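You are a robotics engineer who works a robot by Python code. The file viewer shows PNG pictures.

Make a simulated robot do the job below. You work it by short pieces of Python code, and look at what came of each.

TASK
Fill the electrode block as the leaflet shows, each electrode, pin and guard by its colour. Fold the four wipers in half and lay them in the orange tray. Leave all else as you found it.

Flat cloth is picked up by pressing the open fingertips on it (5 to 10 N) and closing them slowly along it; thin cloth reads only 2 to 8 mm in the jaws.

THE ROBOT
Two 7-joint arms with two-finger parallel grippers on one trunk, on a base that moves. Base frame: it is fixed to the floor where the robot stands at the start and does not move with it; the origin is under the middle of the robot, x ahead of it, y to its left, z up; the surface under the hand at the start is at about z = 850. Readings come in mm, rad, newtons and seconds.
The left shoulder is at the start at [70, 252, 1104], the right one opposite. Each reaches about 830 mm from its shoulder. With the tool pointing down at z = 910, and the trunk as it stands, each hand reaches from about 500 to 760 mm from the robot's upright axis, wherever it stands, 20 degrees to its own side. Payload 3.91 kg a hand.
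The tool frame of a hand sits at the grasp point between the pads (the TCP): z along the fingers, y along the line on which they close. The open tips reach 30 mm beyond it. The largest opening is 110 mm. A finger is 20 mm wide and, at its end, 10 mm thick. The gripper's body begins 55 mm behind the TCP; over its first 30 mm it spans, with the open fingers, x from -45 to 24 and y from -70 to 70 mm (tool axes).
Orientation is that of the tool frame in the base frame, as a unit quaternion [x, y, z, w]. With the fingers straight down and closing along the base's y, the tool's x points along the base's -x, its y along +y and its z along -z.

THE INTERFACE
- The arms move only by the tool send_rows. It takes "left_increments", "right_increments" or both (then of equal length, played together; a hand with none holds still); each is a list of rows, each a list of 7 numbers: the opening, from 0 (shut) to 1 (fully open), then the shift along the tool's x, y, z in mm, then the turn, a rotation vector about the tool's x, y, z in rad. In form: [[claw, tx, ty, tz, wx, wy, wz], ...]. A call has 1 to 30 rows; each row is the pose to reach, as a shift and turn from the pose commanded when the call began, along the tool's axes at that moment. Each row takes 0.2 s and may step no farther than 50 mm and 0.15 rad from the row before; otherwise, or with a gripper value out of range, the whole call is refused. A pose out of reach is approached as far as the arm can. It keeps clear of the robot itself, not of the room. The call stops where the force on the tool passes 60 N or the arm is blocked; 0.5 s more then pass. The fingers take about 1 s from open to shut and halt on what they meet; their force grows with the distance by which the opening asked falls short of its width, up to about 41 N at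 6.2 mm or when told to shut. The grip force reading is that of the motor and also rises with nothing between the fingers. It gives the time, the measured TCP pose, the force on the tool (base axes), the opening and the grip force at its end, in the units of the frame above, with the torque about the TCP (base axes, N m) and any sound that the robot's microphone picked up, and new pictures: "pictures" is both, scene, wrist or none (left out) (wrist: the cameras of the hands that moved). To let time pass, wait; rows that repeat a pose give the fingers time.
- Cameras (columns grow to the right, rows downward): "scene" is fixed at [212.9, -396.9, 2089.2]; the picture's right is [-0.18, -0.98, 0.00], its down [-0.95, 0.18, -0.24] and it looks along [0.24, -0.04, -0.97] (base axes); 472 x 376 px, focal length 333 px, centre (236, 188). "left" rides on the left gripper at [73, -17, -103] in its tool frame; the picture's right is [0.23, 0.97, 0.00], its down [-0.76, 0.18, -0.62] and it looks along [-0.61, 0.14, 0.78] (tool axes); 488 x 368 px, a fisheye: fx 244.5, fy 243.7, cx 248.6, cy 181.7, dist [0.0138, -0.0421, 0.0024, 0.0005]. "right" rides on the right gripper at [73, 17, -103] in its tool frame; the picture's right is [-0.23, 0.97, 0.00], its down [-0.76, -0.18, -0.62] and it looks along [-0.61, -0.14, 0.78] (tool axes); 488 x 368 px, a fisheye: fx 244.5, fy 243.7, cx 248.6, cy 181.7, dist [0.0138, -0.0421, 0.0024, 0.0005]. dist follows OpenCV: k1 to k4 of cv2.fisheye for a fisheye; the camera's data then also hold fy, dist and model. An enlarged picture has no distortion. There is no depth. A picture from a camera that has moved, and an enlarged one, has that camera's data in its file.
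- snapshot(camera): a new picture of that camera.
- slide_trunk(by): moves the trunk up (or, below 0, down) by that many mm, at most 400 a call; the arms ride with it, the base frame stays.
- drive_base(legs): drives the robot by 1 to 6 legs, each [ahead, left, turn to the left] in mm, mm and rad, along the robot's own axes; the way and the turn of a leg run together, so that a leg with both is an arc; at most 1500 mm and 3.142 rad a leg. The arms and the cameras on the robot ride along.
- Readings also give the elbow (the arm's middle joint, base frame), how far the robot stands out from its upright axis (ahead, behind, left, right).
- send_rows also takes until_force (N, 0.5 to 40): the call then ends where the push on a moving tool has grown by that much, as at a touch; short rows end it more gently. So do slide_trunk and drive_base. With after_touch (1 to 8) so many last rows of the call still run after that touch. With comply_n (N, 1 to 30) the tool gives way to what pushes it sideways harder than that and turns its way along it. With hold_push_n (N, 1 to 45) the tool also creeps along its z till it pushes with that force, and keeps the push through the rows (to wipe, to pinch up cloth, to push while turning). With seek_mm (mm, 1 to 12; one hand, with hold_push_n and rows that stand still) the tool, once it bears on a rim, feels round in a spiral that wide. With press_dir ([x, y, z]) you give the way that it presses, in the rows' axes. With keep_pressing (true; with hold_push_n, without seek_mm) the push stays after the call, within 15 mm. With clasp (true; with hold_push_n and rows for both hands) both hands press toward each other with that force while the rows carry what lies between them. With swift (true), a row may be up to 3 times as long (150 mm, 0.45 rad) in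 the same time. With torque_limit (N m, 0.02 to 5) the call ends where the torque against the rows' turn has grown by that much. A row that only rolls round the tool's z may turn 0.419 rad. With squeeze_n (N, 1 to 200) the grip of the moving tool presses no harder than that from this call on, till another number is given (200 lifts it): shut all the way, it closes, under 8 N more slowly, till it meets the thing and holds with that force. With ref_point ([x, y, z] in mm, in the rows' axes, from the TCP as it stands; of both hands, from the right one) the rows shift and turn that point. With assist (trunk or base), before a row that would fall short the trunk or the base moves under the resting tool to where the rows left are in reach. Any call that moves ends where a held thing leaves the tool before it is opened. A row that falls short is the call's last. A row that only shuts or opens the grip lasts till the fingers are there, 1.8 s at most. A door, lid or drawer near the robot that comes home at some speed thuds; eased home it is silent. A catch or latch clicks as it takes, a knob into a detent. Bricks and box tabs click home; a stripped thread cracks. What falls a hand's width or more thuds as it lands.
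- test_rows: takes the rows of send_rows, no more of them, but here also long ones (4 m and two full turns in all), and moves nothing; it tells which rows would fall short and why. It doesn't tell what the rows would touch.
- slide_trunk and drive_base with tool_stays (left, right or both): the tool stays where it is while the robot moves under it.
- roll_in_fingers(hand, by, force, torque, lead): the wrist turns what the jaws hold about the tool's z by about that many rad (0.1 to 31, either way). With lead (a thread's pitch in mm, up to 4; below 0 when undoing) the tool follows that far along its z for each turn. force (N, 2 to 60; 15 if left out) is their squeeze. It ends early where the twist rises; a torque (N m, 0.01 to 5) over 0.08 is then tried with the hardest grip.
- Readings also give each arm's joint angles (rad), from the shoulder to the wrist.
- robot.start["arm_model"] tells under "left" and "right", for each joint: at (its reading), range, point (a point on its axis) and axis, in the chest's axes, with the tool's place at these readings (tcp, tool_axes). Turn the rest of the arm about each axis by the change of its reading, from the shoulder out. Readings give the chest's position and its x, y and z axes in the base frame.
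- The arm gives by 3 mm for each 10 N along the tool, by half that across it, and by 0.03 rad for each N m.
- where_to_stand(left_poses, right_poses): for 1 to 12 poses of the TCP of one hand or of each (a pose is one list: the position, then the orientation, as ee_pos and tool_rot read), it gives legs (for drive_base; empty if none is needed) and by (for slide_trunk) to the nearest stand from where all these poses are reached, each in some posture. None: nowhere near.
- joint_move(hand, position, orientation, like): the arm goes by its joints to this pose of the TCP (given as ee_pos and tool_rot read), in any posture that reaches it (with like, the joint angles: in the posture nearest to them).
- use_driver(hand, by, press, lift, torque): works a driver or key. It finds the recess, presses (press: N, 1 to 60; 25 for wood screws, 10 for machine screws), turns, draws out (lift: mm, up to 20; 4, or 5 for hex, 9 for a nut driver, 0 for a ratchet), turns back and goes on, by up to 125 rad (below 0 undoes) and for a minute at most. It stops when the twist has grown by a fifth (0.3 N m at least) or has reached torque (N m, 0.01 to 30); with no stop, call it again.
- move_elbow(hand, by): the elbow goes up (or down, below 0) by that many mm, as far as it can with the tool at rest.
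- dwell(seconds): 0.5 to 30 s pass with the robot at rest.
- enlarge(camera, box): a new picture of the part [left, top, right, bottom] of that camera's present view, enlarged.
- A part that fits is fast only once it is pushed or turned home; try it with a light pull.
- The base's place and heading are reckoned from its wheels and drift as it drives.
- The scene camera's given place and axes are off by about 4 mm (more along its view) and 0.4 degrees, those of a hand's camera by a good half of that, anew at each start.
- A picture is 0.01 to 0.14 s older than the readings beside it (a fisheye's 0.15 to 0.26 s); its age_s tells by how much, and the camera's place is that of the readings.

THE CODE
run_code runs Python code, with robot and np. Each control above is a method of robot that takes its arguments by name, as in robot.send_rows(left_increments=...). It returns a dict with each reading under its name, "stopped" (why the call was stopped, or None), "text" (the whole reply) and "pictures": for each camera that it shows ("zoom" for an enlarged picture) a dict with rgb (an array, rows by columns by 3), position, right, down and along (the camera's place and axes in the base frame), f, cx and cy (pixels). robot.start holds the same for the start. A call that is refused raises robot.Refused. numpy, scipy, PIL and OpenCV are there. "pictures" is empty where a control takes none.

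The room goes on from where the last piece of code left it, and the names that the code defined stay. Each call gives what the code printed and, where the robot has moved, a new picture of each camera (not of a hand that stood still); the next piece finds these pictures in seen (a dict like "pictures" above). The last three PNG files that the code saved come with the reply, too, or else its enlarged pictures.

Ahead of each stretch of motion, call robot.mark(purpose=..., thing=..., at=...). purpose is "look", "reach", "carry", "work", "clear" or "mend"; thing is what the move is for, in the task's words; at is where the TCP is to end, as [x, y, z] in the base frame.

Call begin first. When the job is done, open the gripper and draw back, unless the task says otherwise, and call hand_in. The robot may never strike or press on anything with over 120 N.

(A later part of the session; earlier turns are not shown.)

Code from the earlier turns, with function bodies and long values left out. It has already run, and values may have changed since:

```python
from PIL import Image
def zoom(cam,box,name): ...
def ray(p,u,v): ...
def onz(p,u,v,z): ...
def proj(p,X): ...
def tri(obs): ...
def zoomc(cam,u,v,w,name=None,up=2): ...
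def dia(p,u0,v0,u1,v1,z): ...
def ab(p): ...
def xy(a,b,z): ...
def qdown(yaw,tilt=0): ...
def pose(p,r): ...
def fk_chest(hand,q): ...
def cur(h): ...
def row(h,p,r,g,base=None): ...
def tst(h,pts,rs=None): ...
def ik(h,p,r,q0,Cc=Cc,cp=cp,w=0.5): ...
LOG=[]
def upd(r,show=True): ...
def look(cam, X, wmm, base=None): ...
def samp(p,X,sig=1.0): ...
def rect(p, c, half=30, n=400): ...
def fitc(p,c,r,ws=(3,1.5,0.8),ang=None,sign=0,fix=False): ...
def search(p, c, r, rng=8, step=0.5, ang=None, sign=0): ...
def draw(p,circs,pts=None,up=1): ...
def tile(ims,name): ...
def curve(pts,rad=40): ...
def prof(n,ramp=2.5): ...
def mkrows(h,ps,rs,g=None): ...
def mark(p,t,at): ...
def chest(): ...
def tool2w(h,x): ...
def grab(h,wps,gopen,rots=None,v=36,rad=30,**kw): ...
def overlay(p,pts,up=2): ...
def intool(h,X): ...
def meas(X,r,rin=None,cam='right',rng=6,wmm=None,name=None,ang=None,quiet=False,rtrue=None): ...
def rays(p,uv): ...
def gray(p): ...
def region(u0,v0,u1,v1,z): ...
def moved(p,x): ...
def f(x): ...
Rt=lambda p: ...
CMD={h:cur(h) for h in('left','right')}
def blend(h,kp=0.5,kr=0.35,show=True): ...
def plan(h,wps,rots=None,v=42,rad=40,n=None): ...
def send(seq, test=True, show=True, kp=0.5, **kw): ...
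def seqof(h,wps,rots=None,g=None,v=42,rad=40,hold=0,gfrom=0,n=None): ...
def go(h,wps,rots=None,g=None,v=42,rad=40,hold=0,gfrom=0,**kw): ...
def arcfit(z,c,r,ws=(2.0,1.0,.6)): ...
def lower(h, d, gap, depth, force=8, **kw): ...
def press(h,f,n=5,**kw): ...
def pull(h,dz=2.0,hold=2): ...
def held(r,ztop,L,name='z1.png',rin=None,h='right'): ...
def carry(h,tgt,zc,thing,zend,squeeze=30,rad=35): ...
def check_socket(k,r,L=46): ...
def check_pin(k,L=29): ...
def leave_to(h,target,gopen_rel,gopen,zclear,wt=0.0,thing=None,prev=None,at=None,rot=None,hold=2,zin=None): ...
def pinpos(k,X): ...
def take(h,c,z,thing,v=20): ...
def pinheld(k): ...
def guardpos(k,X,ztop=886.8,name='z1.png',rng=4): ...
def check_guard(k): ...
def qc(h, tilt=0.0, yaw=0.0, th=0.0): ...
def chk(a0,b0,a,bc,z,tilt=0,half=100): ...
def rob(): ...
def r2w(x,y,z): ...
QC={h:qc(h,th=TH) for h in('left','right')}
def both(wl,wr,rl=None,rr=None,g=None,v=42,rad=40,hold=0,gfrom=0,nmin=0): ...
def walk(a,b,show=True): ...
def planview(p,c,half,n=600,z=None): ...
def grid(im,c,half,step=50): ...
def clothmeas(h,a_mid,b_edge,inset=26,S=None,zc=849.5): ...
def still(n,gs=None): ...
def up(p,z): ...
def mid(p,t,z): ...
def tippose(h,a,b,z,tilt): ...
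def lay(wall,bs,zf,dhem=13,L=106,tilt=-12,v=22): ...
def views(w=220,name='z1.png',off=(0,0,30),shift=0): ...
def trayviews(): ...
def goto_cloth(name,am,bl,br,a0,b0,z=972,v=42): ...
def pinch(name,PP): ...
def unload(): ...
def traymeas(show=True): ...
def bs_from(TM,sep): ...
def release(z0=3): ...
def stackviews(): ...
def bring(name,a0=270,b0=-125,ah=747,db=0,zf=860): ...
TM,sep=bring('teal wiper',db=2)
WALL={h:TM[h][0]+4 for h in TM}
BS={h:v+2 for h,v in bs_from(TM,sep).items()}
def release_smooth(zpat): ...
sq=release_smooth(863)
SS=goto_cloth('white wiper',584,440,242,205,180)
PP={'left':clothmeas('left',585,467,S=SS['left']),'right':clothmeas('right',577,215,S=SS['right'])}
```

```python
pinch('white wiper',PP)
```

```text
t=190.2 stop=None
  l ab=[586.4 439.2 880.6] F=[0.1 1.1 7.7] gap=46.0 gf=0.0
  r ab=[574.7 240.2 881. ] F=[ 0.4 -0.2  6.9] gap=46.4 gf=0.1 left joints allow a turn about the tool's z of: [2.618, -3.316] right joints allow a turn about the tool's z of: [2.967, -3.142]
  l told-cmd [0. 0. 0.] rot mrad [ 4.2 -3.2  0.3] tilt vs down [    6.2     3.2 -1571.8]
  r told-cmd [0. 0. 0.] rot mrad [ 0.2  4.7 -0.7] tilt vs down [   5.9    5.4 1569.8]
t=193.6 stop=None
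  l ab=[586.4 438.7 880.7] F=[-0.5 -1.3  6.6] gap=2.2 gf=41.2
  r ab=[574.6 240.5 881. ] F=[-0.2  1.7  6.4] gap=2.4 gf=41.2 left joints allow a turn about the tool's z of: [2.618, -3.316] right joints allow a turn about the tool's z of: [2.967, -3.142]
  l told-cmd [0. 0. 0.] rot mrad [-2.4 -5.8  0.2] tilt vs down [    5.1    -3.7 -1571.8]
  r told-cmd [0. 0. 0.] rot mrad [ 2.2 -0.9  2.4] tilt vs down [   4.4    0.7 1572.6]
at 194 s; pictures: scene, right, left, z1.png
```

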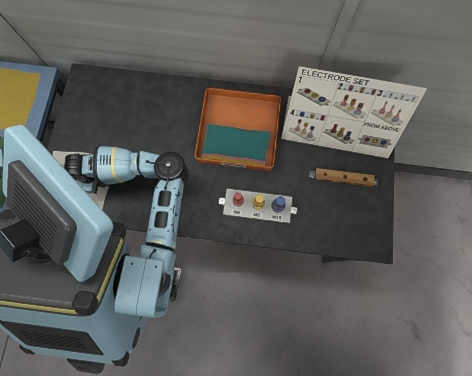

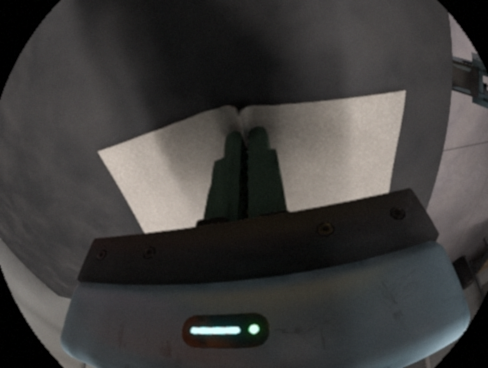

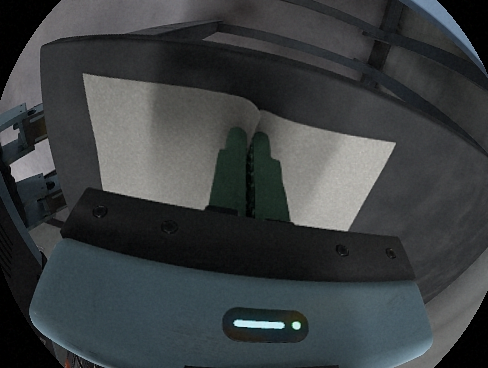

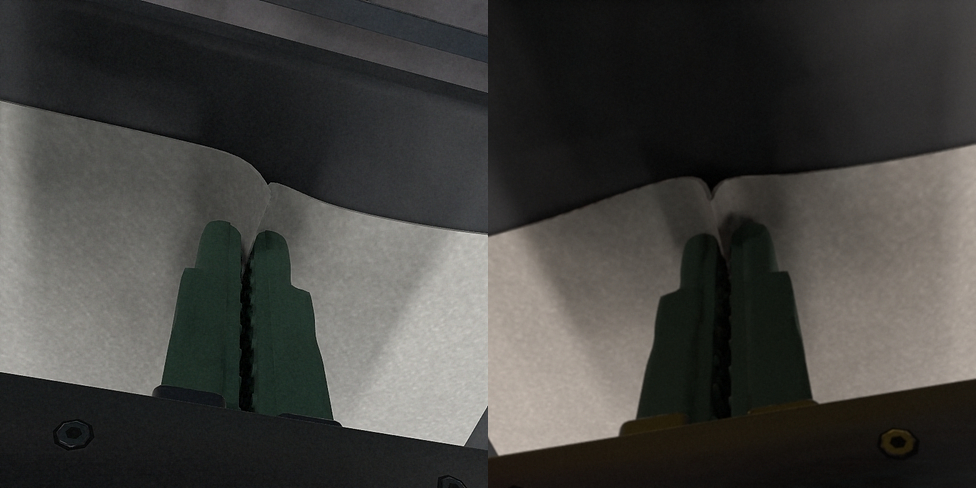

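```python
TM,sep=bring('white wiper',a0=272,b0=-135,ah=755,db=-1,zf=865)
```

```text
t=197.2 stop=None
  l ab=[ 684.1  166.  1046.4] F=[ 0.3 -0.4  0.2] gap=2.2 gf=41.0
  r ab=[ 680.1  -31.8 1046.1] F=[ 0.1  0.5 -0.2] gap=2.4 gf=40.6 left joints allow a turn about the tool's z of: [2.793, -3.665] right joints allow a turn about the tool's z of: [3.491, -2.443]
  l told-cmd [1.1 0.3 0.4] rot mrad [ 0.4 -2.8  1.8] tilt vs down [    2.5    -1.8 -1569. ]
  r told-cmd [ 0.  -0.7  0.1] rot mrad [-2.8 -0.4 -1. ] tilt vs down [  -2.5    1.8 1569.8]
t=200.7 stop=None
  l ab=[ 754.8 -142.3 1046.4] F=[ 0.1 -0.1  0.2] gap=2.2 gf=41.1
  r ab=[ 752.  -340.3 1046.1] F=[ 0.1  0.6 -0.4] gap=2.4 gf=41.8
  stand [ 270.6 -132.4    0. ] 0.73
left outer near 713.5 side -95.5
right outer near 710.0 side -398.5
at 201 s; pictures: scene, right, left, z2.png, z1.png
```

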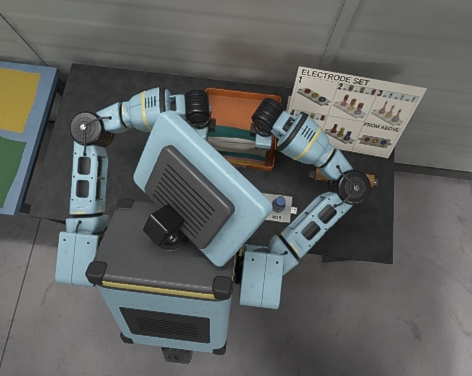

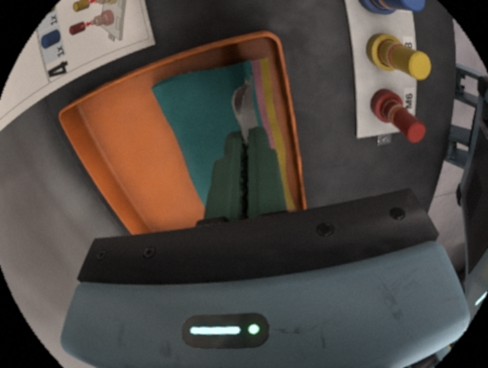

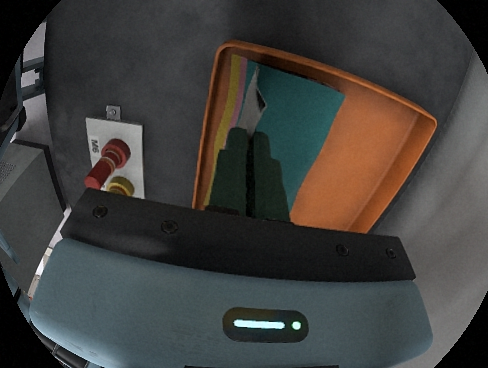

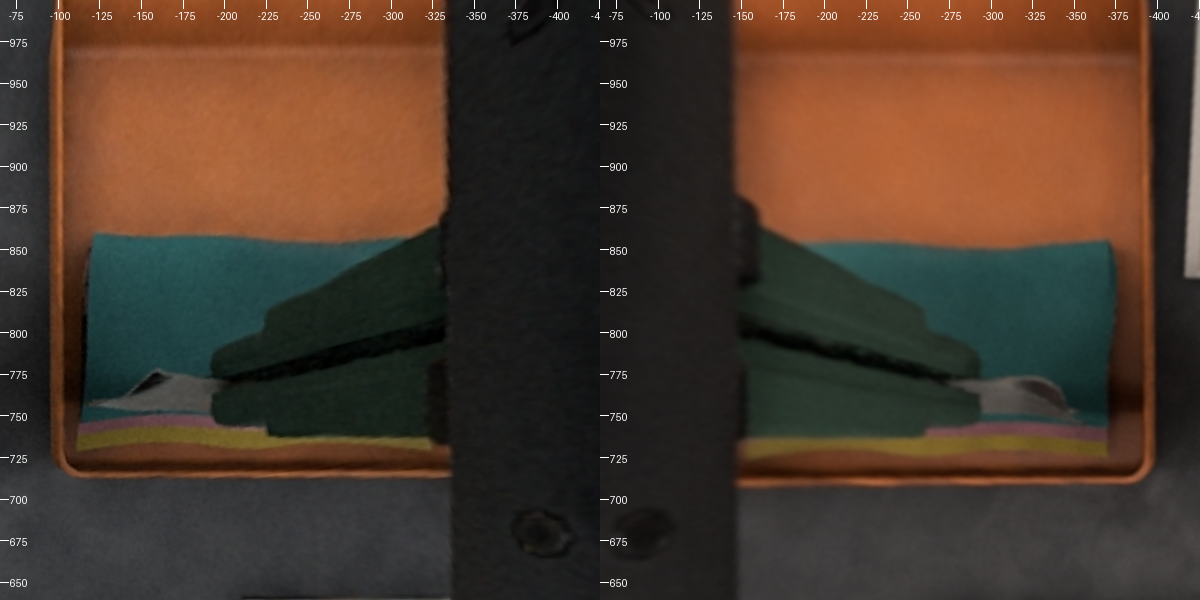

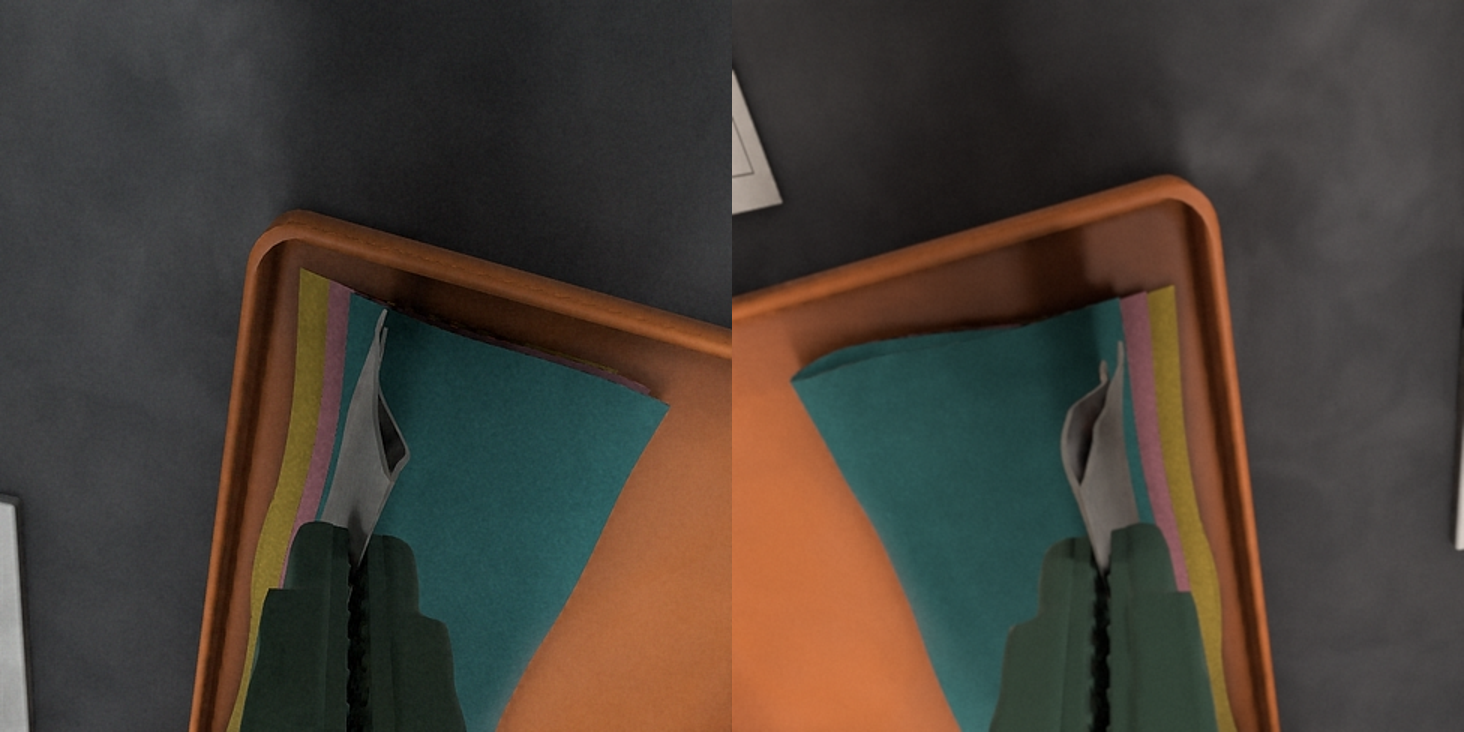

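```python
WALL={h:TM[h][0]+4 for h in TM};BS={h:v+1 for h,v in bs_from(TM,sep).items()}
sq=lay(WALL,BS,865,dhem=36);print(len(sq['left']))
mark('carry','white wiper',sq['right'][-1][0])
r=send(sq)
views(w=130,shift=-30);zs=zoomc('scene',238,130,110,'z2.png')
```

```text
13
t=204.1 stop=None
  l ab=[ 865.2 -150.   905.7] F=[ 0.  -0.3  0. ] gap=2.2 gf=41.4
  r ab=[ 862.3 -346.7  905.9] F=[-0.5  0.2  0. ] gap=2.4 gf=41.3 left joints allow a turn about the tool's z of: [2.094, -3.84] right joints allow a turn about the tool's z of: [3.84, -2.094]
  l told-cmd [-0.5 -1.9 -0.6] rot mrad [-0.5  1.4 -2.7] tilt vs down [ -165.8   165.4 -1567.2]
  r told-cmd [ 0.1 -1.8 -0.4] rot mrad [-4.  -3.5 -2.4] tilt vs down [ 158.7  164.6 1562. ]
at 204 s; pictures: scene, right, left, z1.png, z2.png
```

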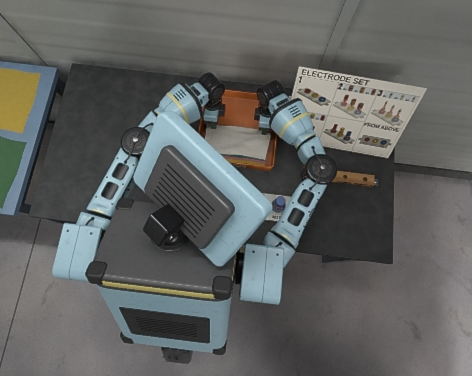

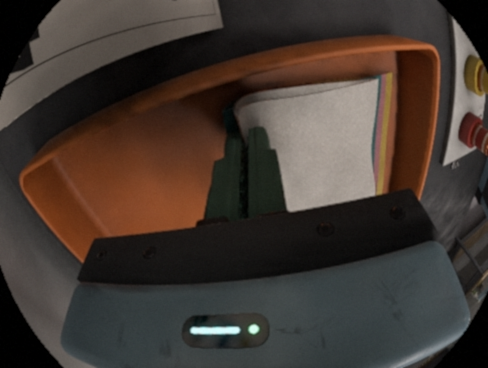

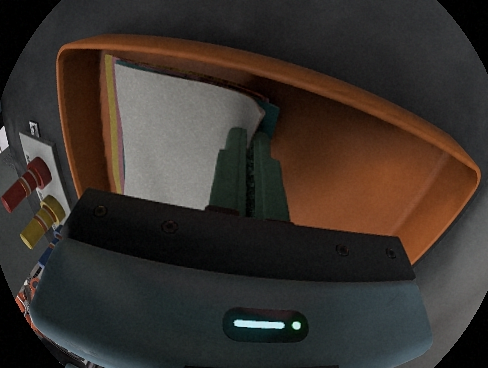

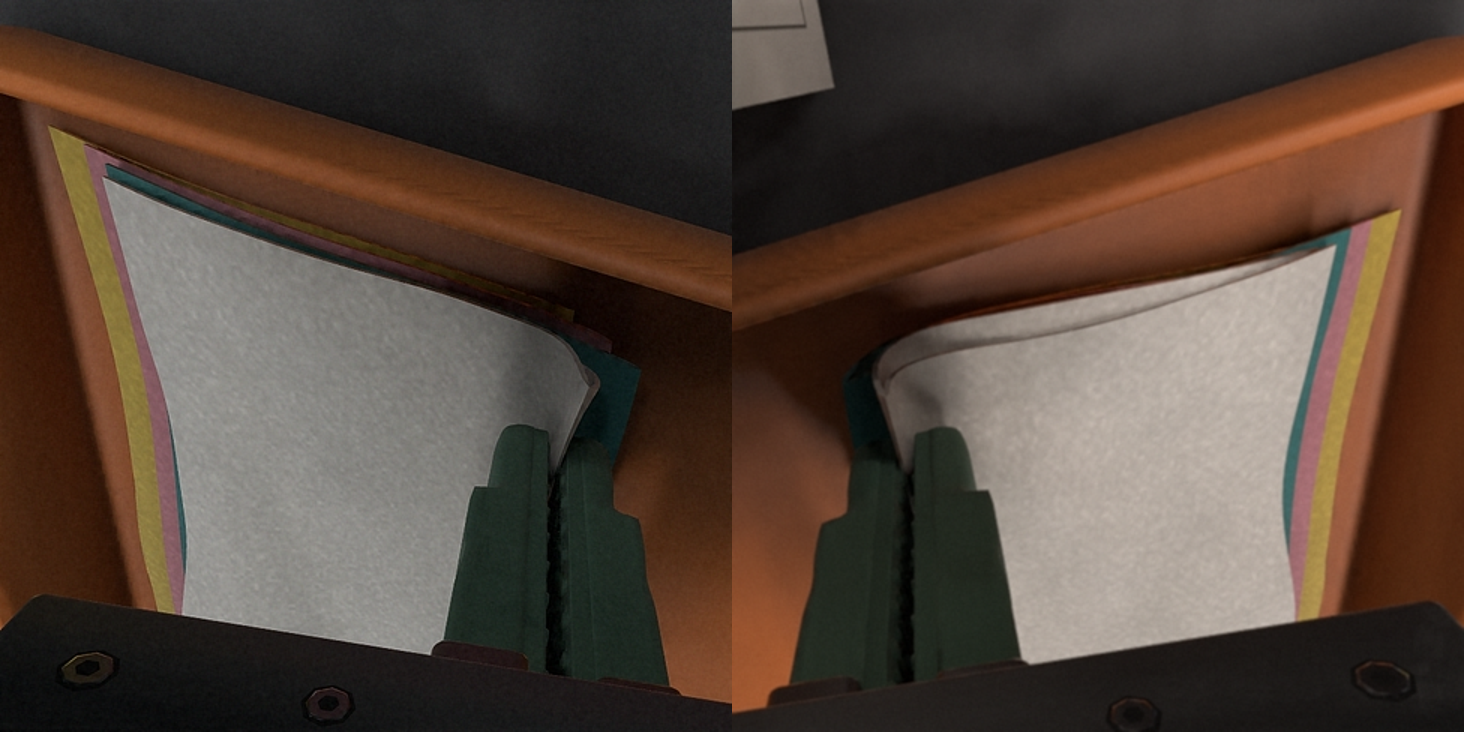

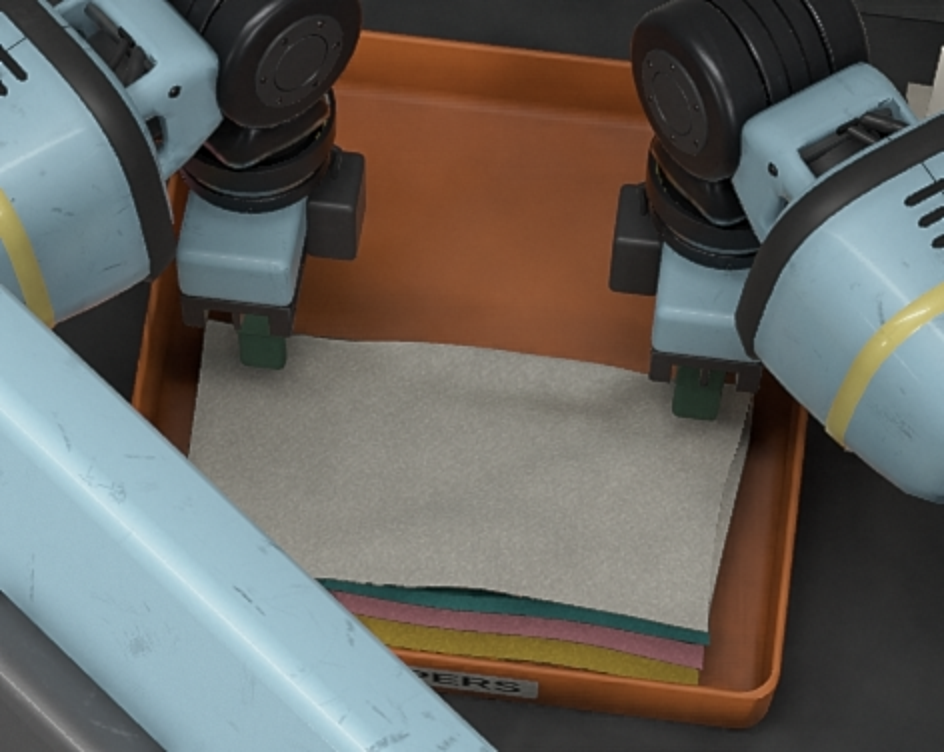

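```python
sq=release_smooth(865);mark('clear','white wiper',sq['right'][-1][0])
r=send(sq);zs=stackviews()
```

```text
t=206.7 stop=None
  l ab=[ 869.6 -149.7  966. ] F=[0.4 0.2 0.2] gap=38.4 gf=0.0
  r ab=[ 866.6 -347.6  966.5] F=[ 0.   0.3 -0.2] gap=38.4 gf=0.0 left joints allow a turn about the tool's z of: [2.269, -3.665] right joints allow a turn about the tool's z of: [3.665, -2.094]
  l told-cmd [ 0.4 -0.6  0. ] rot mrad [-0.4  2.8 -1. ] tilt vs down [   -2.5     1.8 -1571.8]
  r told-cmd [ 0.5 -1.8  0.5] rot mrad [ 0.  0. -1.] tilt vs down [   0.     0.  1569.8]
at 207 s; pictures: scene, right, left, z3.png, z1.png, z2.png
```

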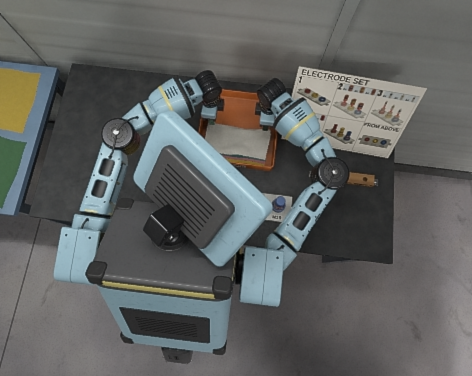

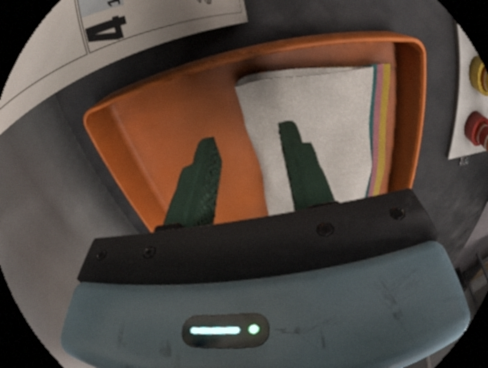

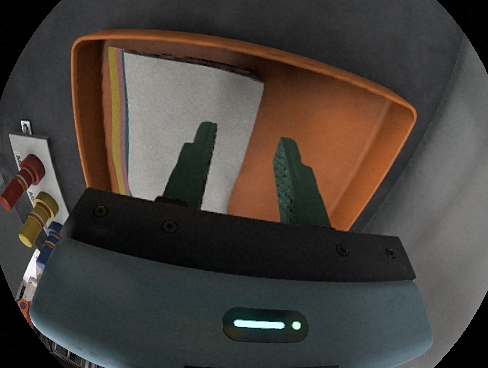

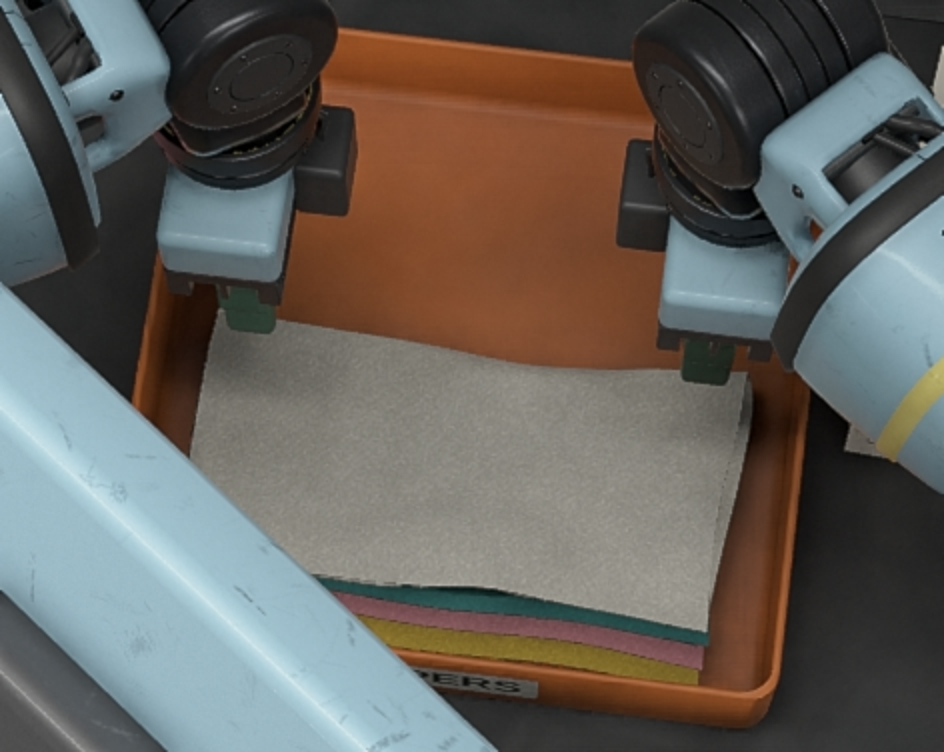

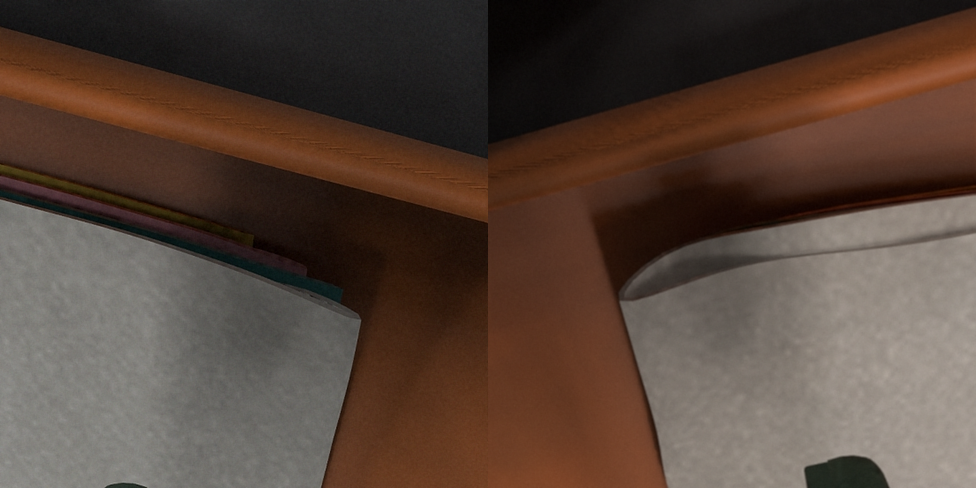

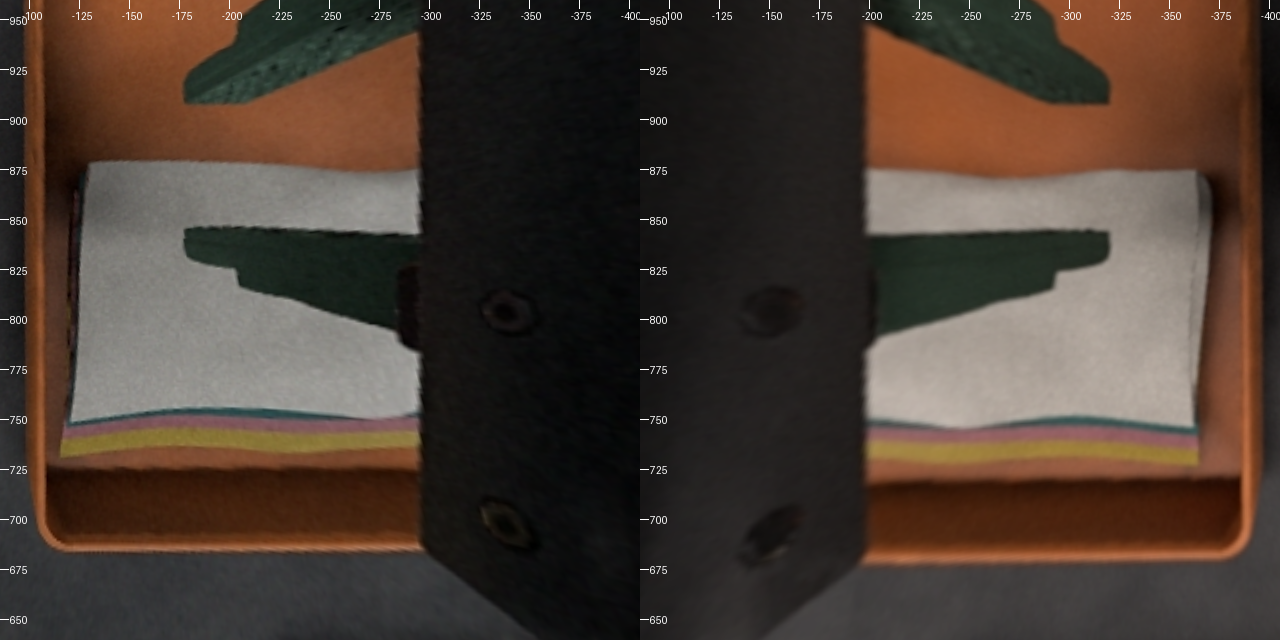

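```python
tl=xy(725,-100,1040);tr=xy(722,-350,1040)
mark('clear','wipers and electrode block',xy(542,-350,1040))
send(both([tl],[tr],QC['left'],QC['right'],g=1.0))
ims=[Image.fromarray(look('right',xy(580,-355,905),200)['rgb'])]
walk(90,-132);upd(robot.dwell(seconds=0.5),False)
z1=zoomc('scene',238,130,110,'z1.png');z2=zoomc('scene',258,203,90,'z2.png')
ims.append(Image.fromarray(look('right',xy(580,-355,905),150)['rgb']));ims.append(Image.fromarray(look('left',xy(580,-320,905),200)['rgb']));tile(ims,'z3.png')
print([l for t in LOG for l in t.split('\n') if 'sound' in l.lower() or 'bump' in l.lower() or 'thud' in l.lower()])
```

```text
t=208.4 stop=None
  l ab=[ 725.9  -99.9 1040.4] F=[ 0.6 -0.2 -0.1] gap=110.0 gf=0.0
  r ab=[ 721.3 -350.1 1039.6] F=[-0.3  0.  -0.3] gap=110.0 gf=0.1 left joints allow a turn about the tool's z of: [2.793, -3.491] right joints allow a turn about the tool's z of: [3.491, -2.618]
  l told-cmd [0.9 0.1 0.4] rot mrad [-4.9  3.5 -1. ] tilt vs down [   -6.6    -1.  -1571.8]
  r told-cmd [-0.7 -0.1 -0.4] rot mrad [-1.2 -1.6 -1. ] tilt vs down [  -2.2   -0.3 1569.8]
t=210.4 stop=None
  l ab=[ 545.2 -103.7 1040.1] F=[ 0.4 -0.1  0.3] gap=110.0 gf=0.0
  r ab=[ 538.4 -353.7 1039.4] F=[ 0.   0.4 -0.3] gap=110.0 gf=0.0
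  stand [  89.3 -130.6    0. ] -0.07
[]
at 211 s; pictures: scene, right, left, z1.png, z2.png, z3.png
```

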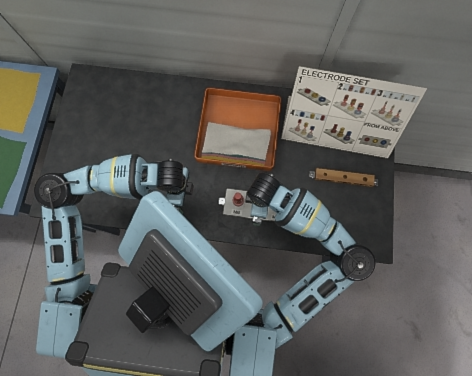

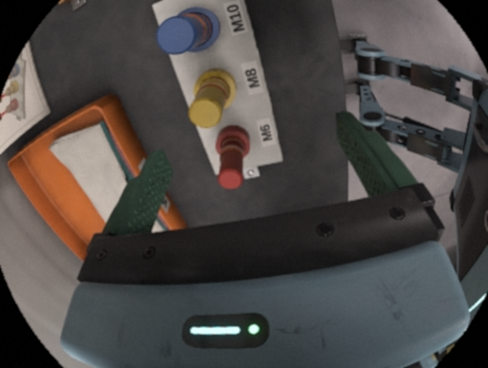

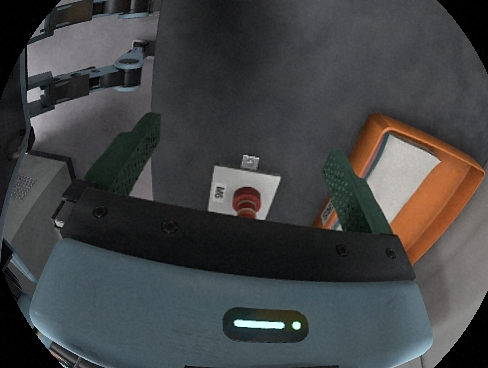

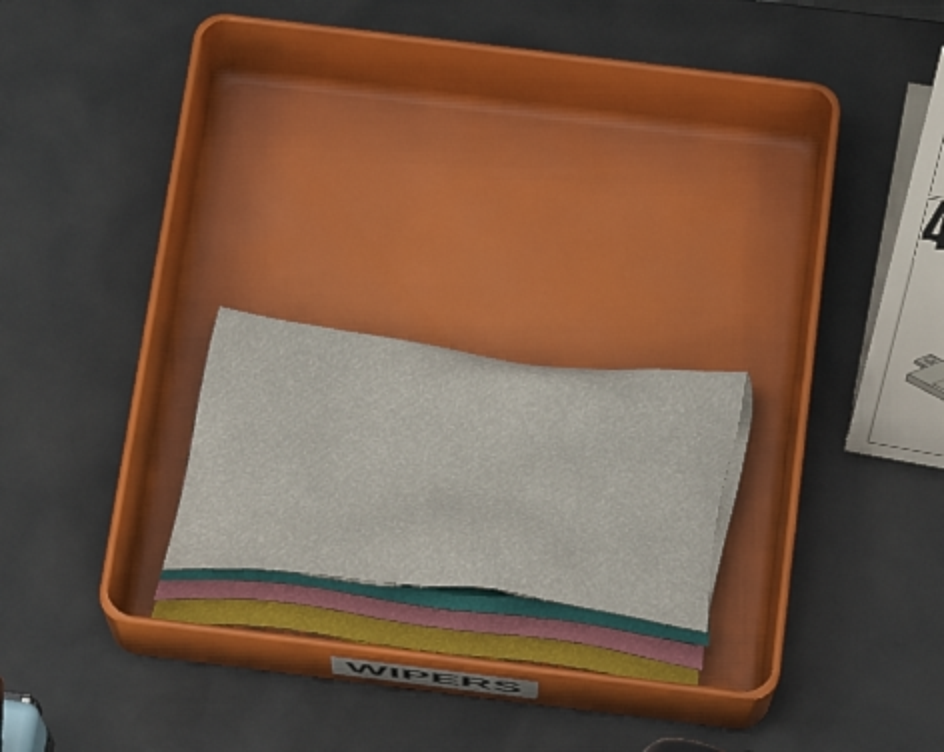

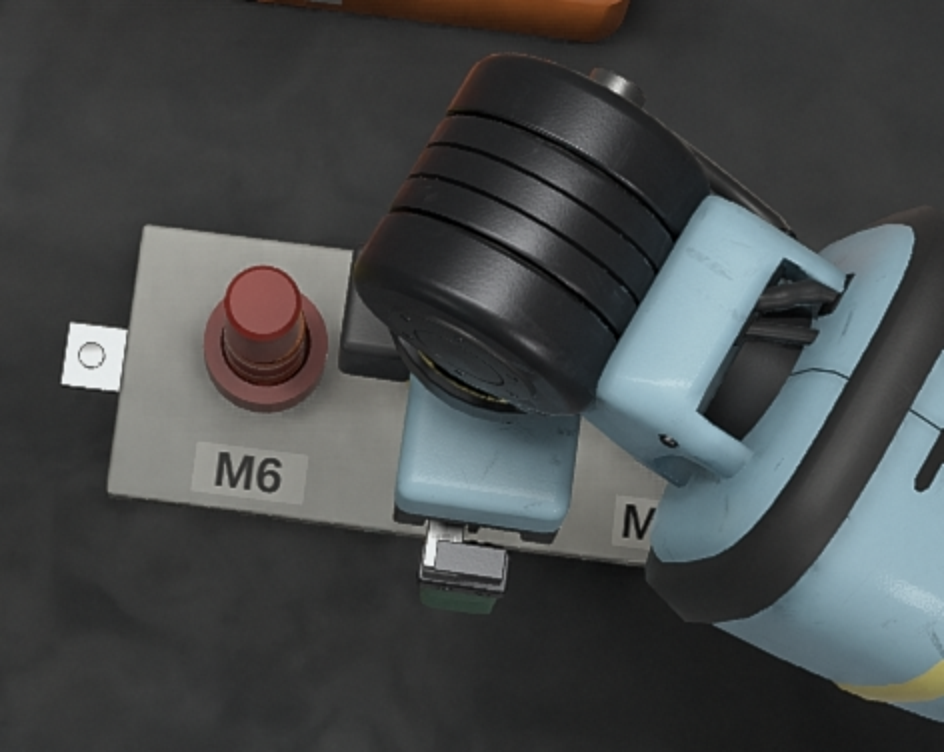

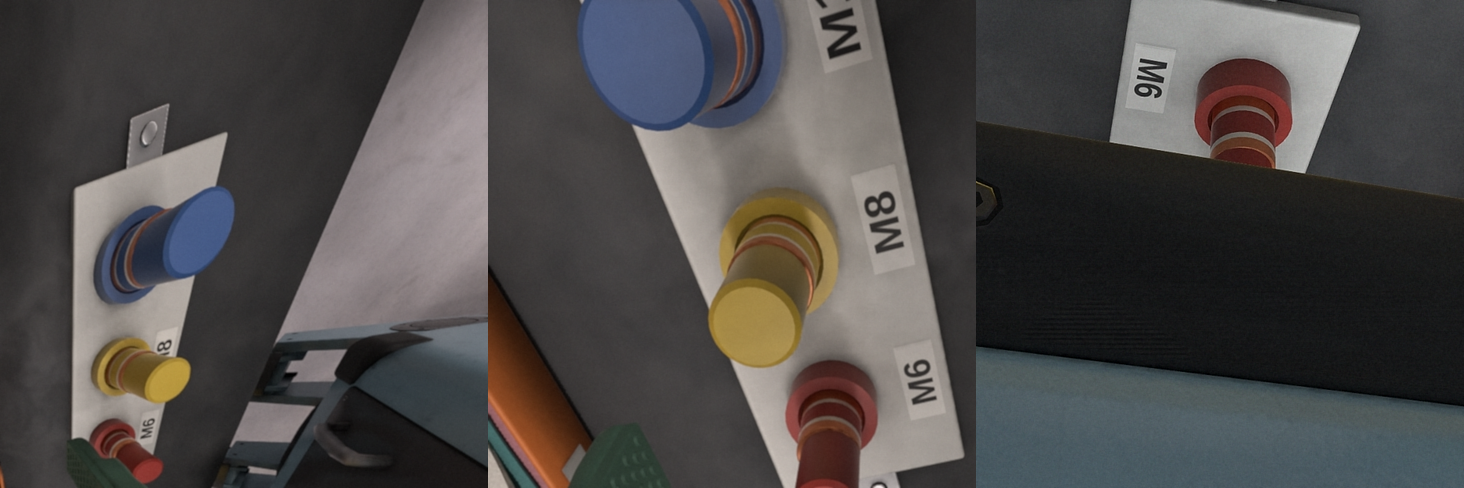

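```python
tr=xy(450,-430,1075)
mark('clear','electrode block',tr)
go('right',[tr],QC['right'],hold=2)
z2=zoomc('scene',258,203,90,'z1.png')
```

```text
t=212.5 stop=None
  l ab=[ 544.5 -103.6 1040.2] F=[ 0.5 -0.2  0.5] gap=110.0 gf=0.1
  r ab=[ 449.1 -430.  1074.8] F=[ 0.2  0.4 -0.2] gap=110.0 gf=0.2 right joints allow a turn about the tool's z of: [3.491, -2.618]
  r told-cmd [-0.9  0.  -0.2] rot mrad [ 0.  -0.   3.4] tilt vs down [   0.     0.  1574.2]
at 212 s; pictures: scene, right, z1.png
```

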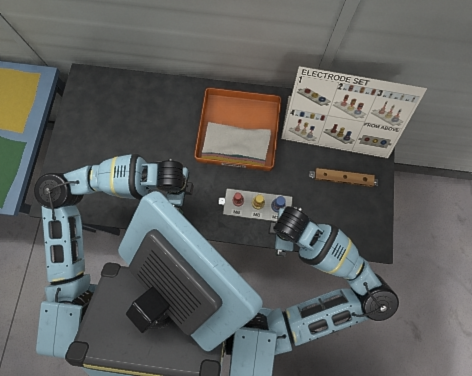

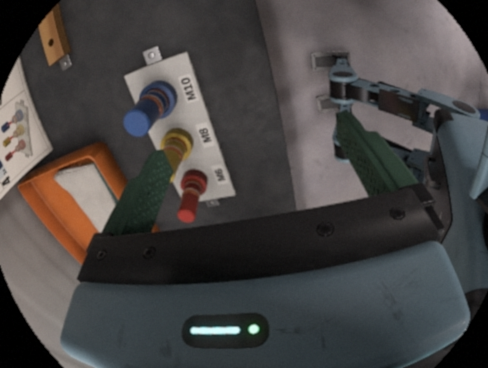

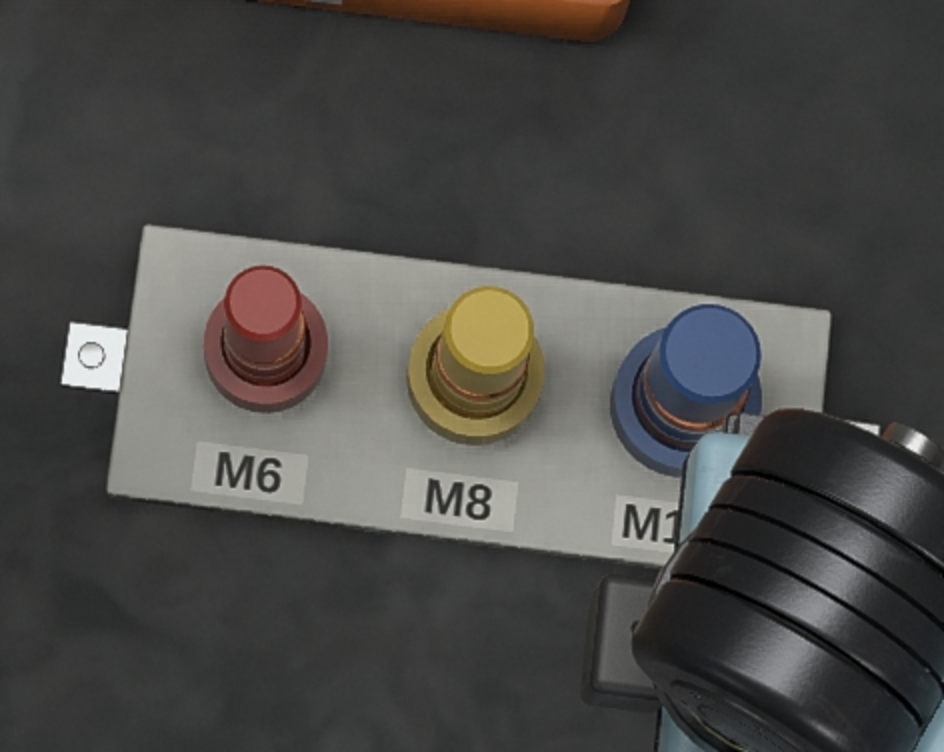

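Request:
hand_in()

```text
Handed in.
```

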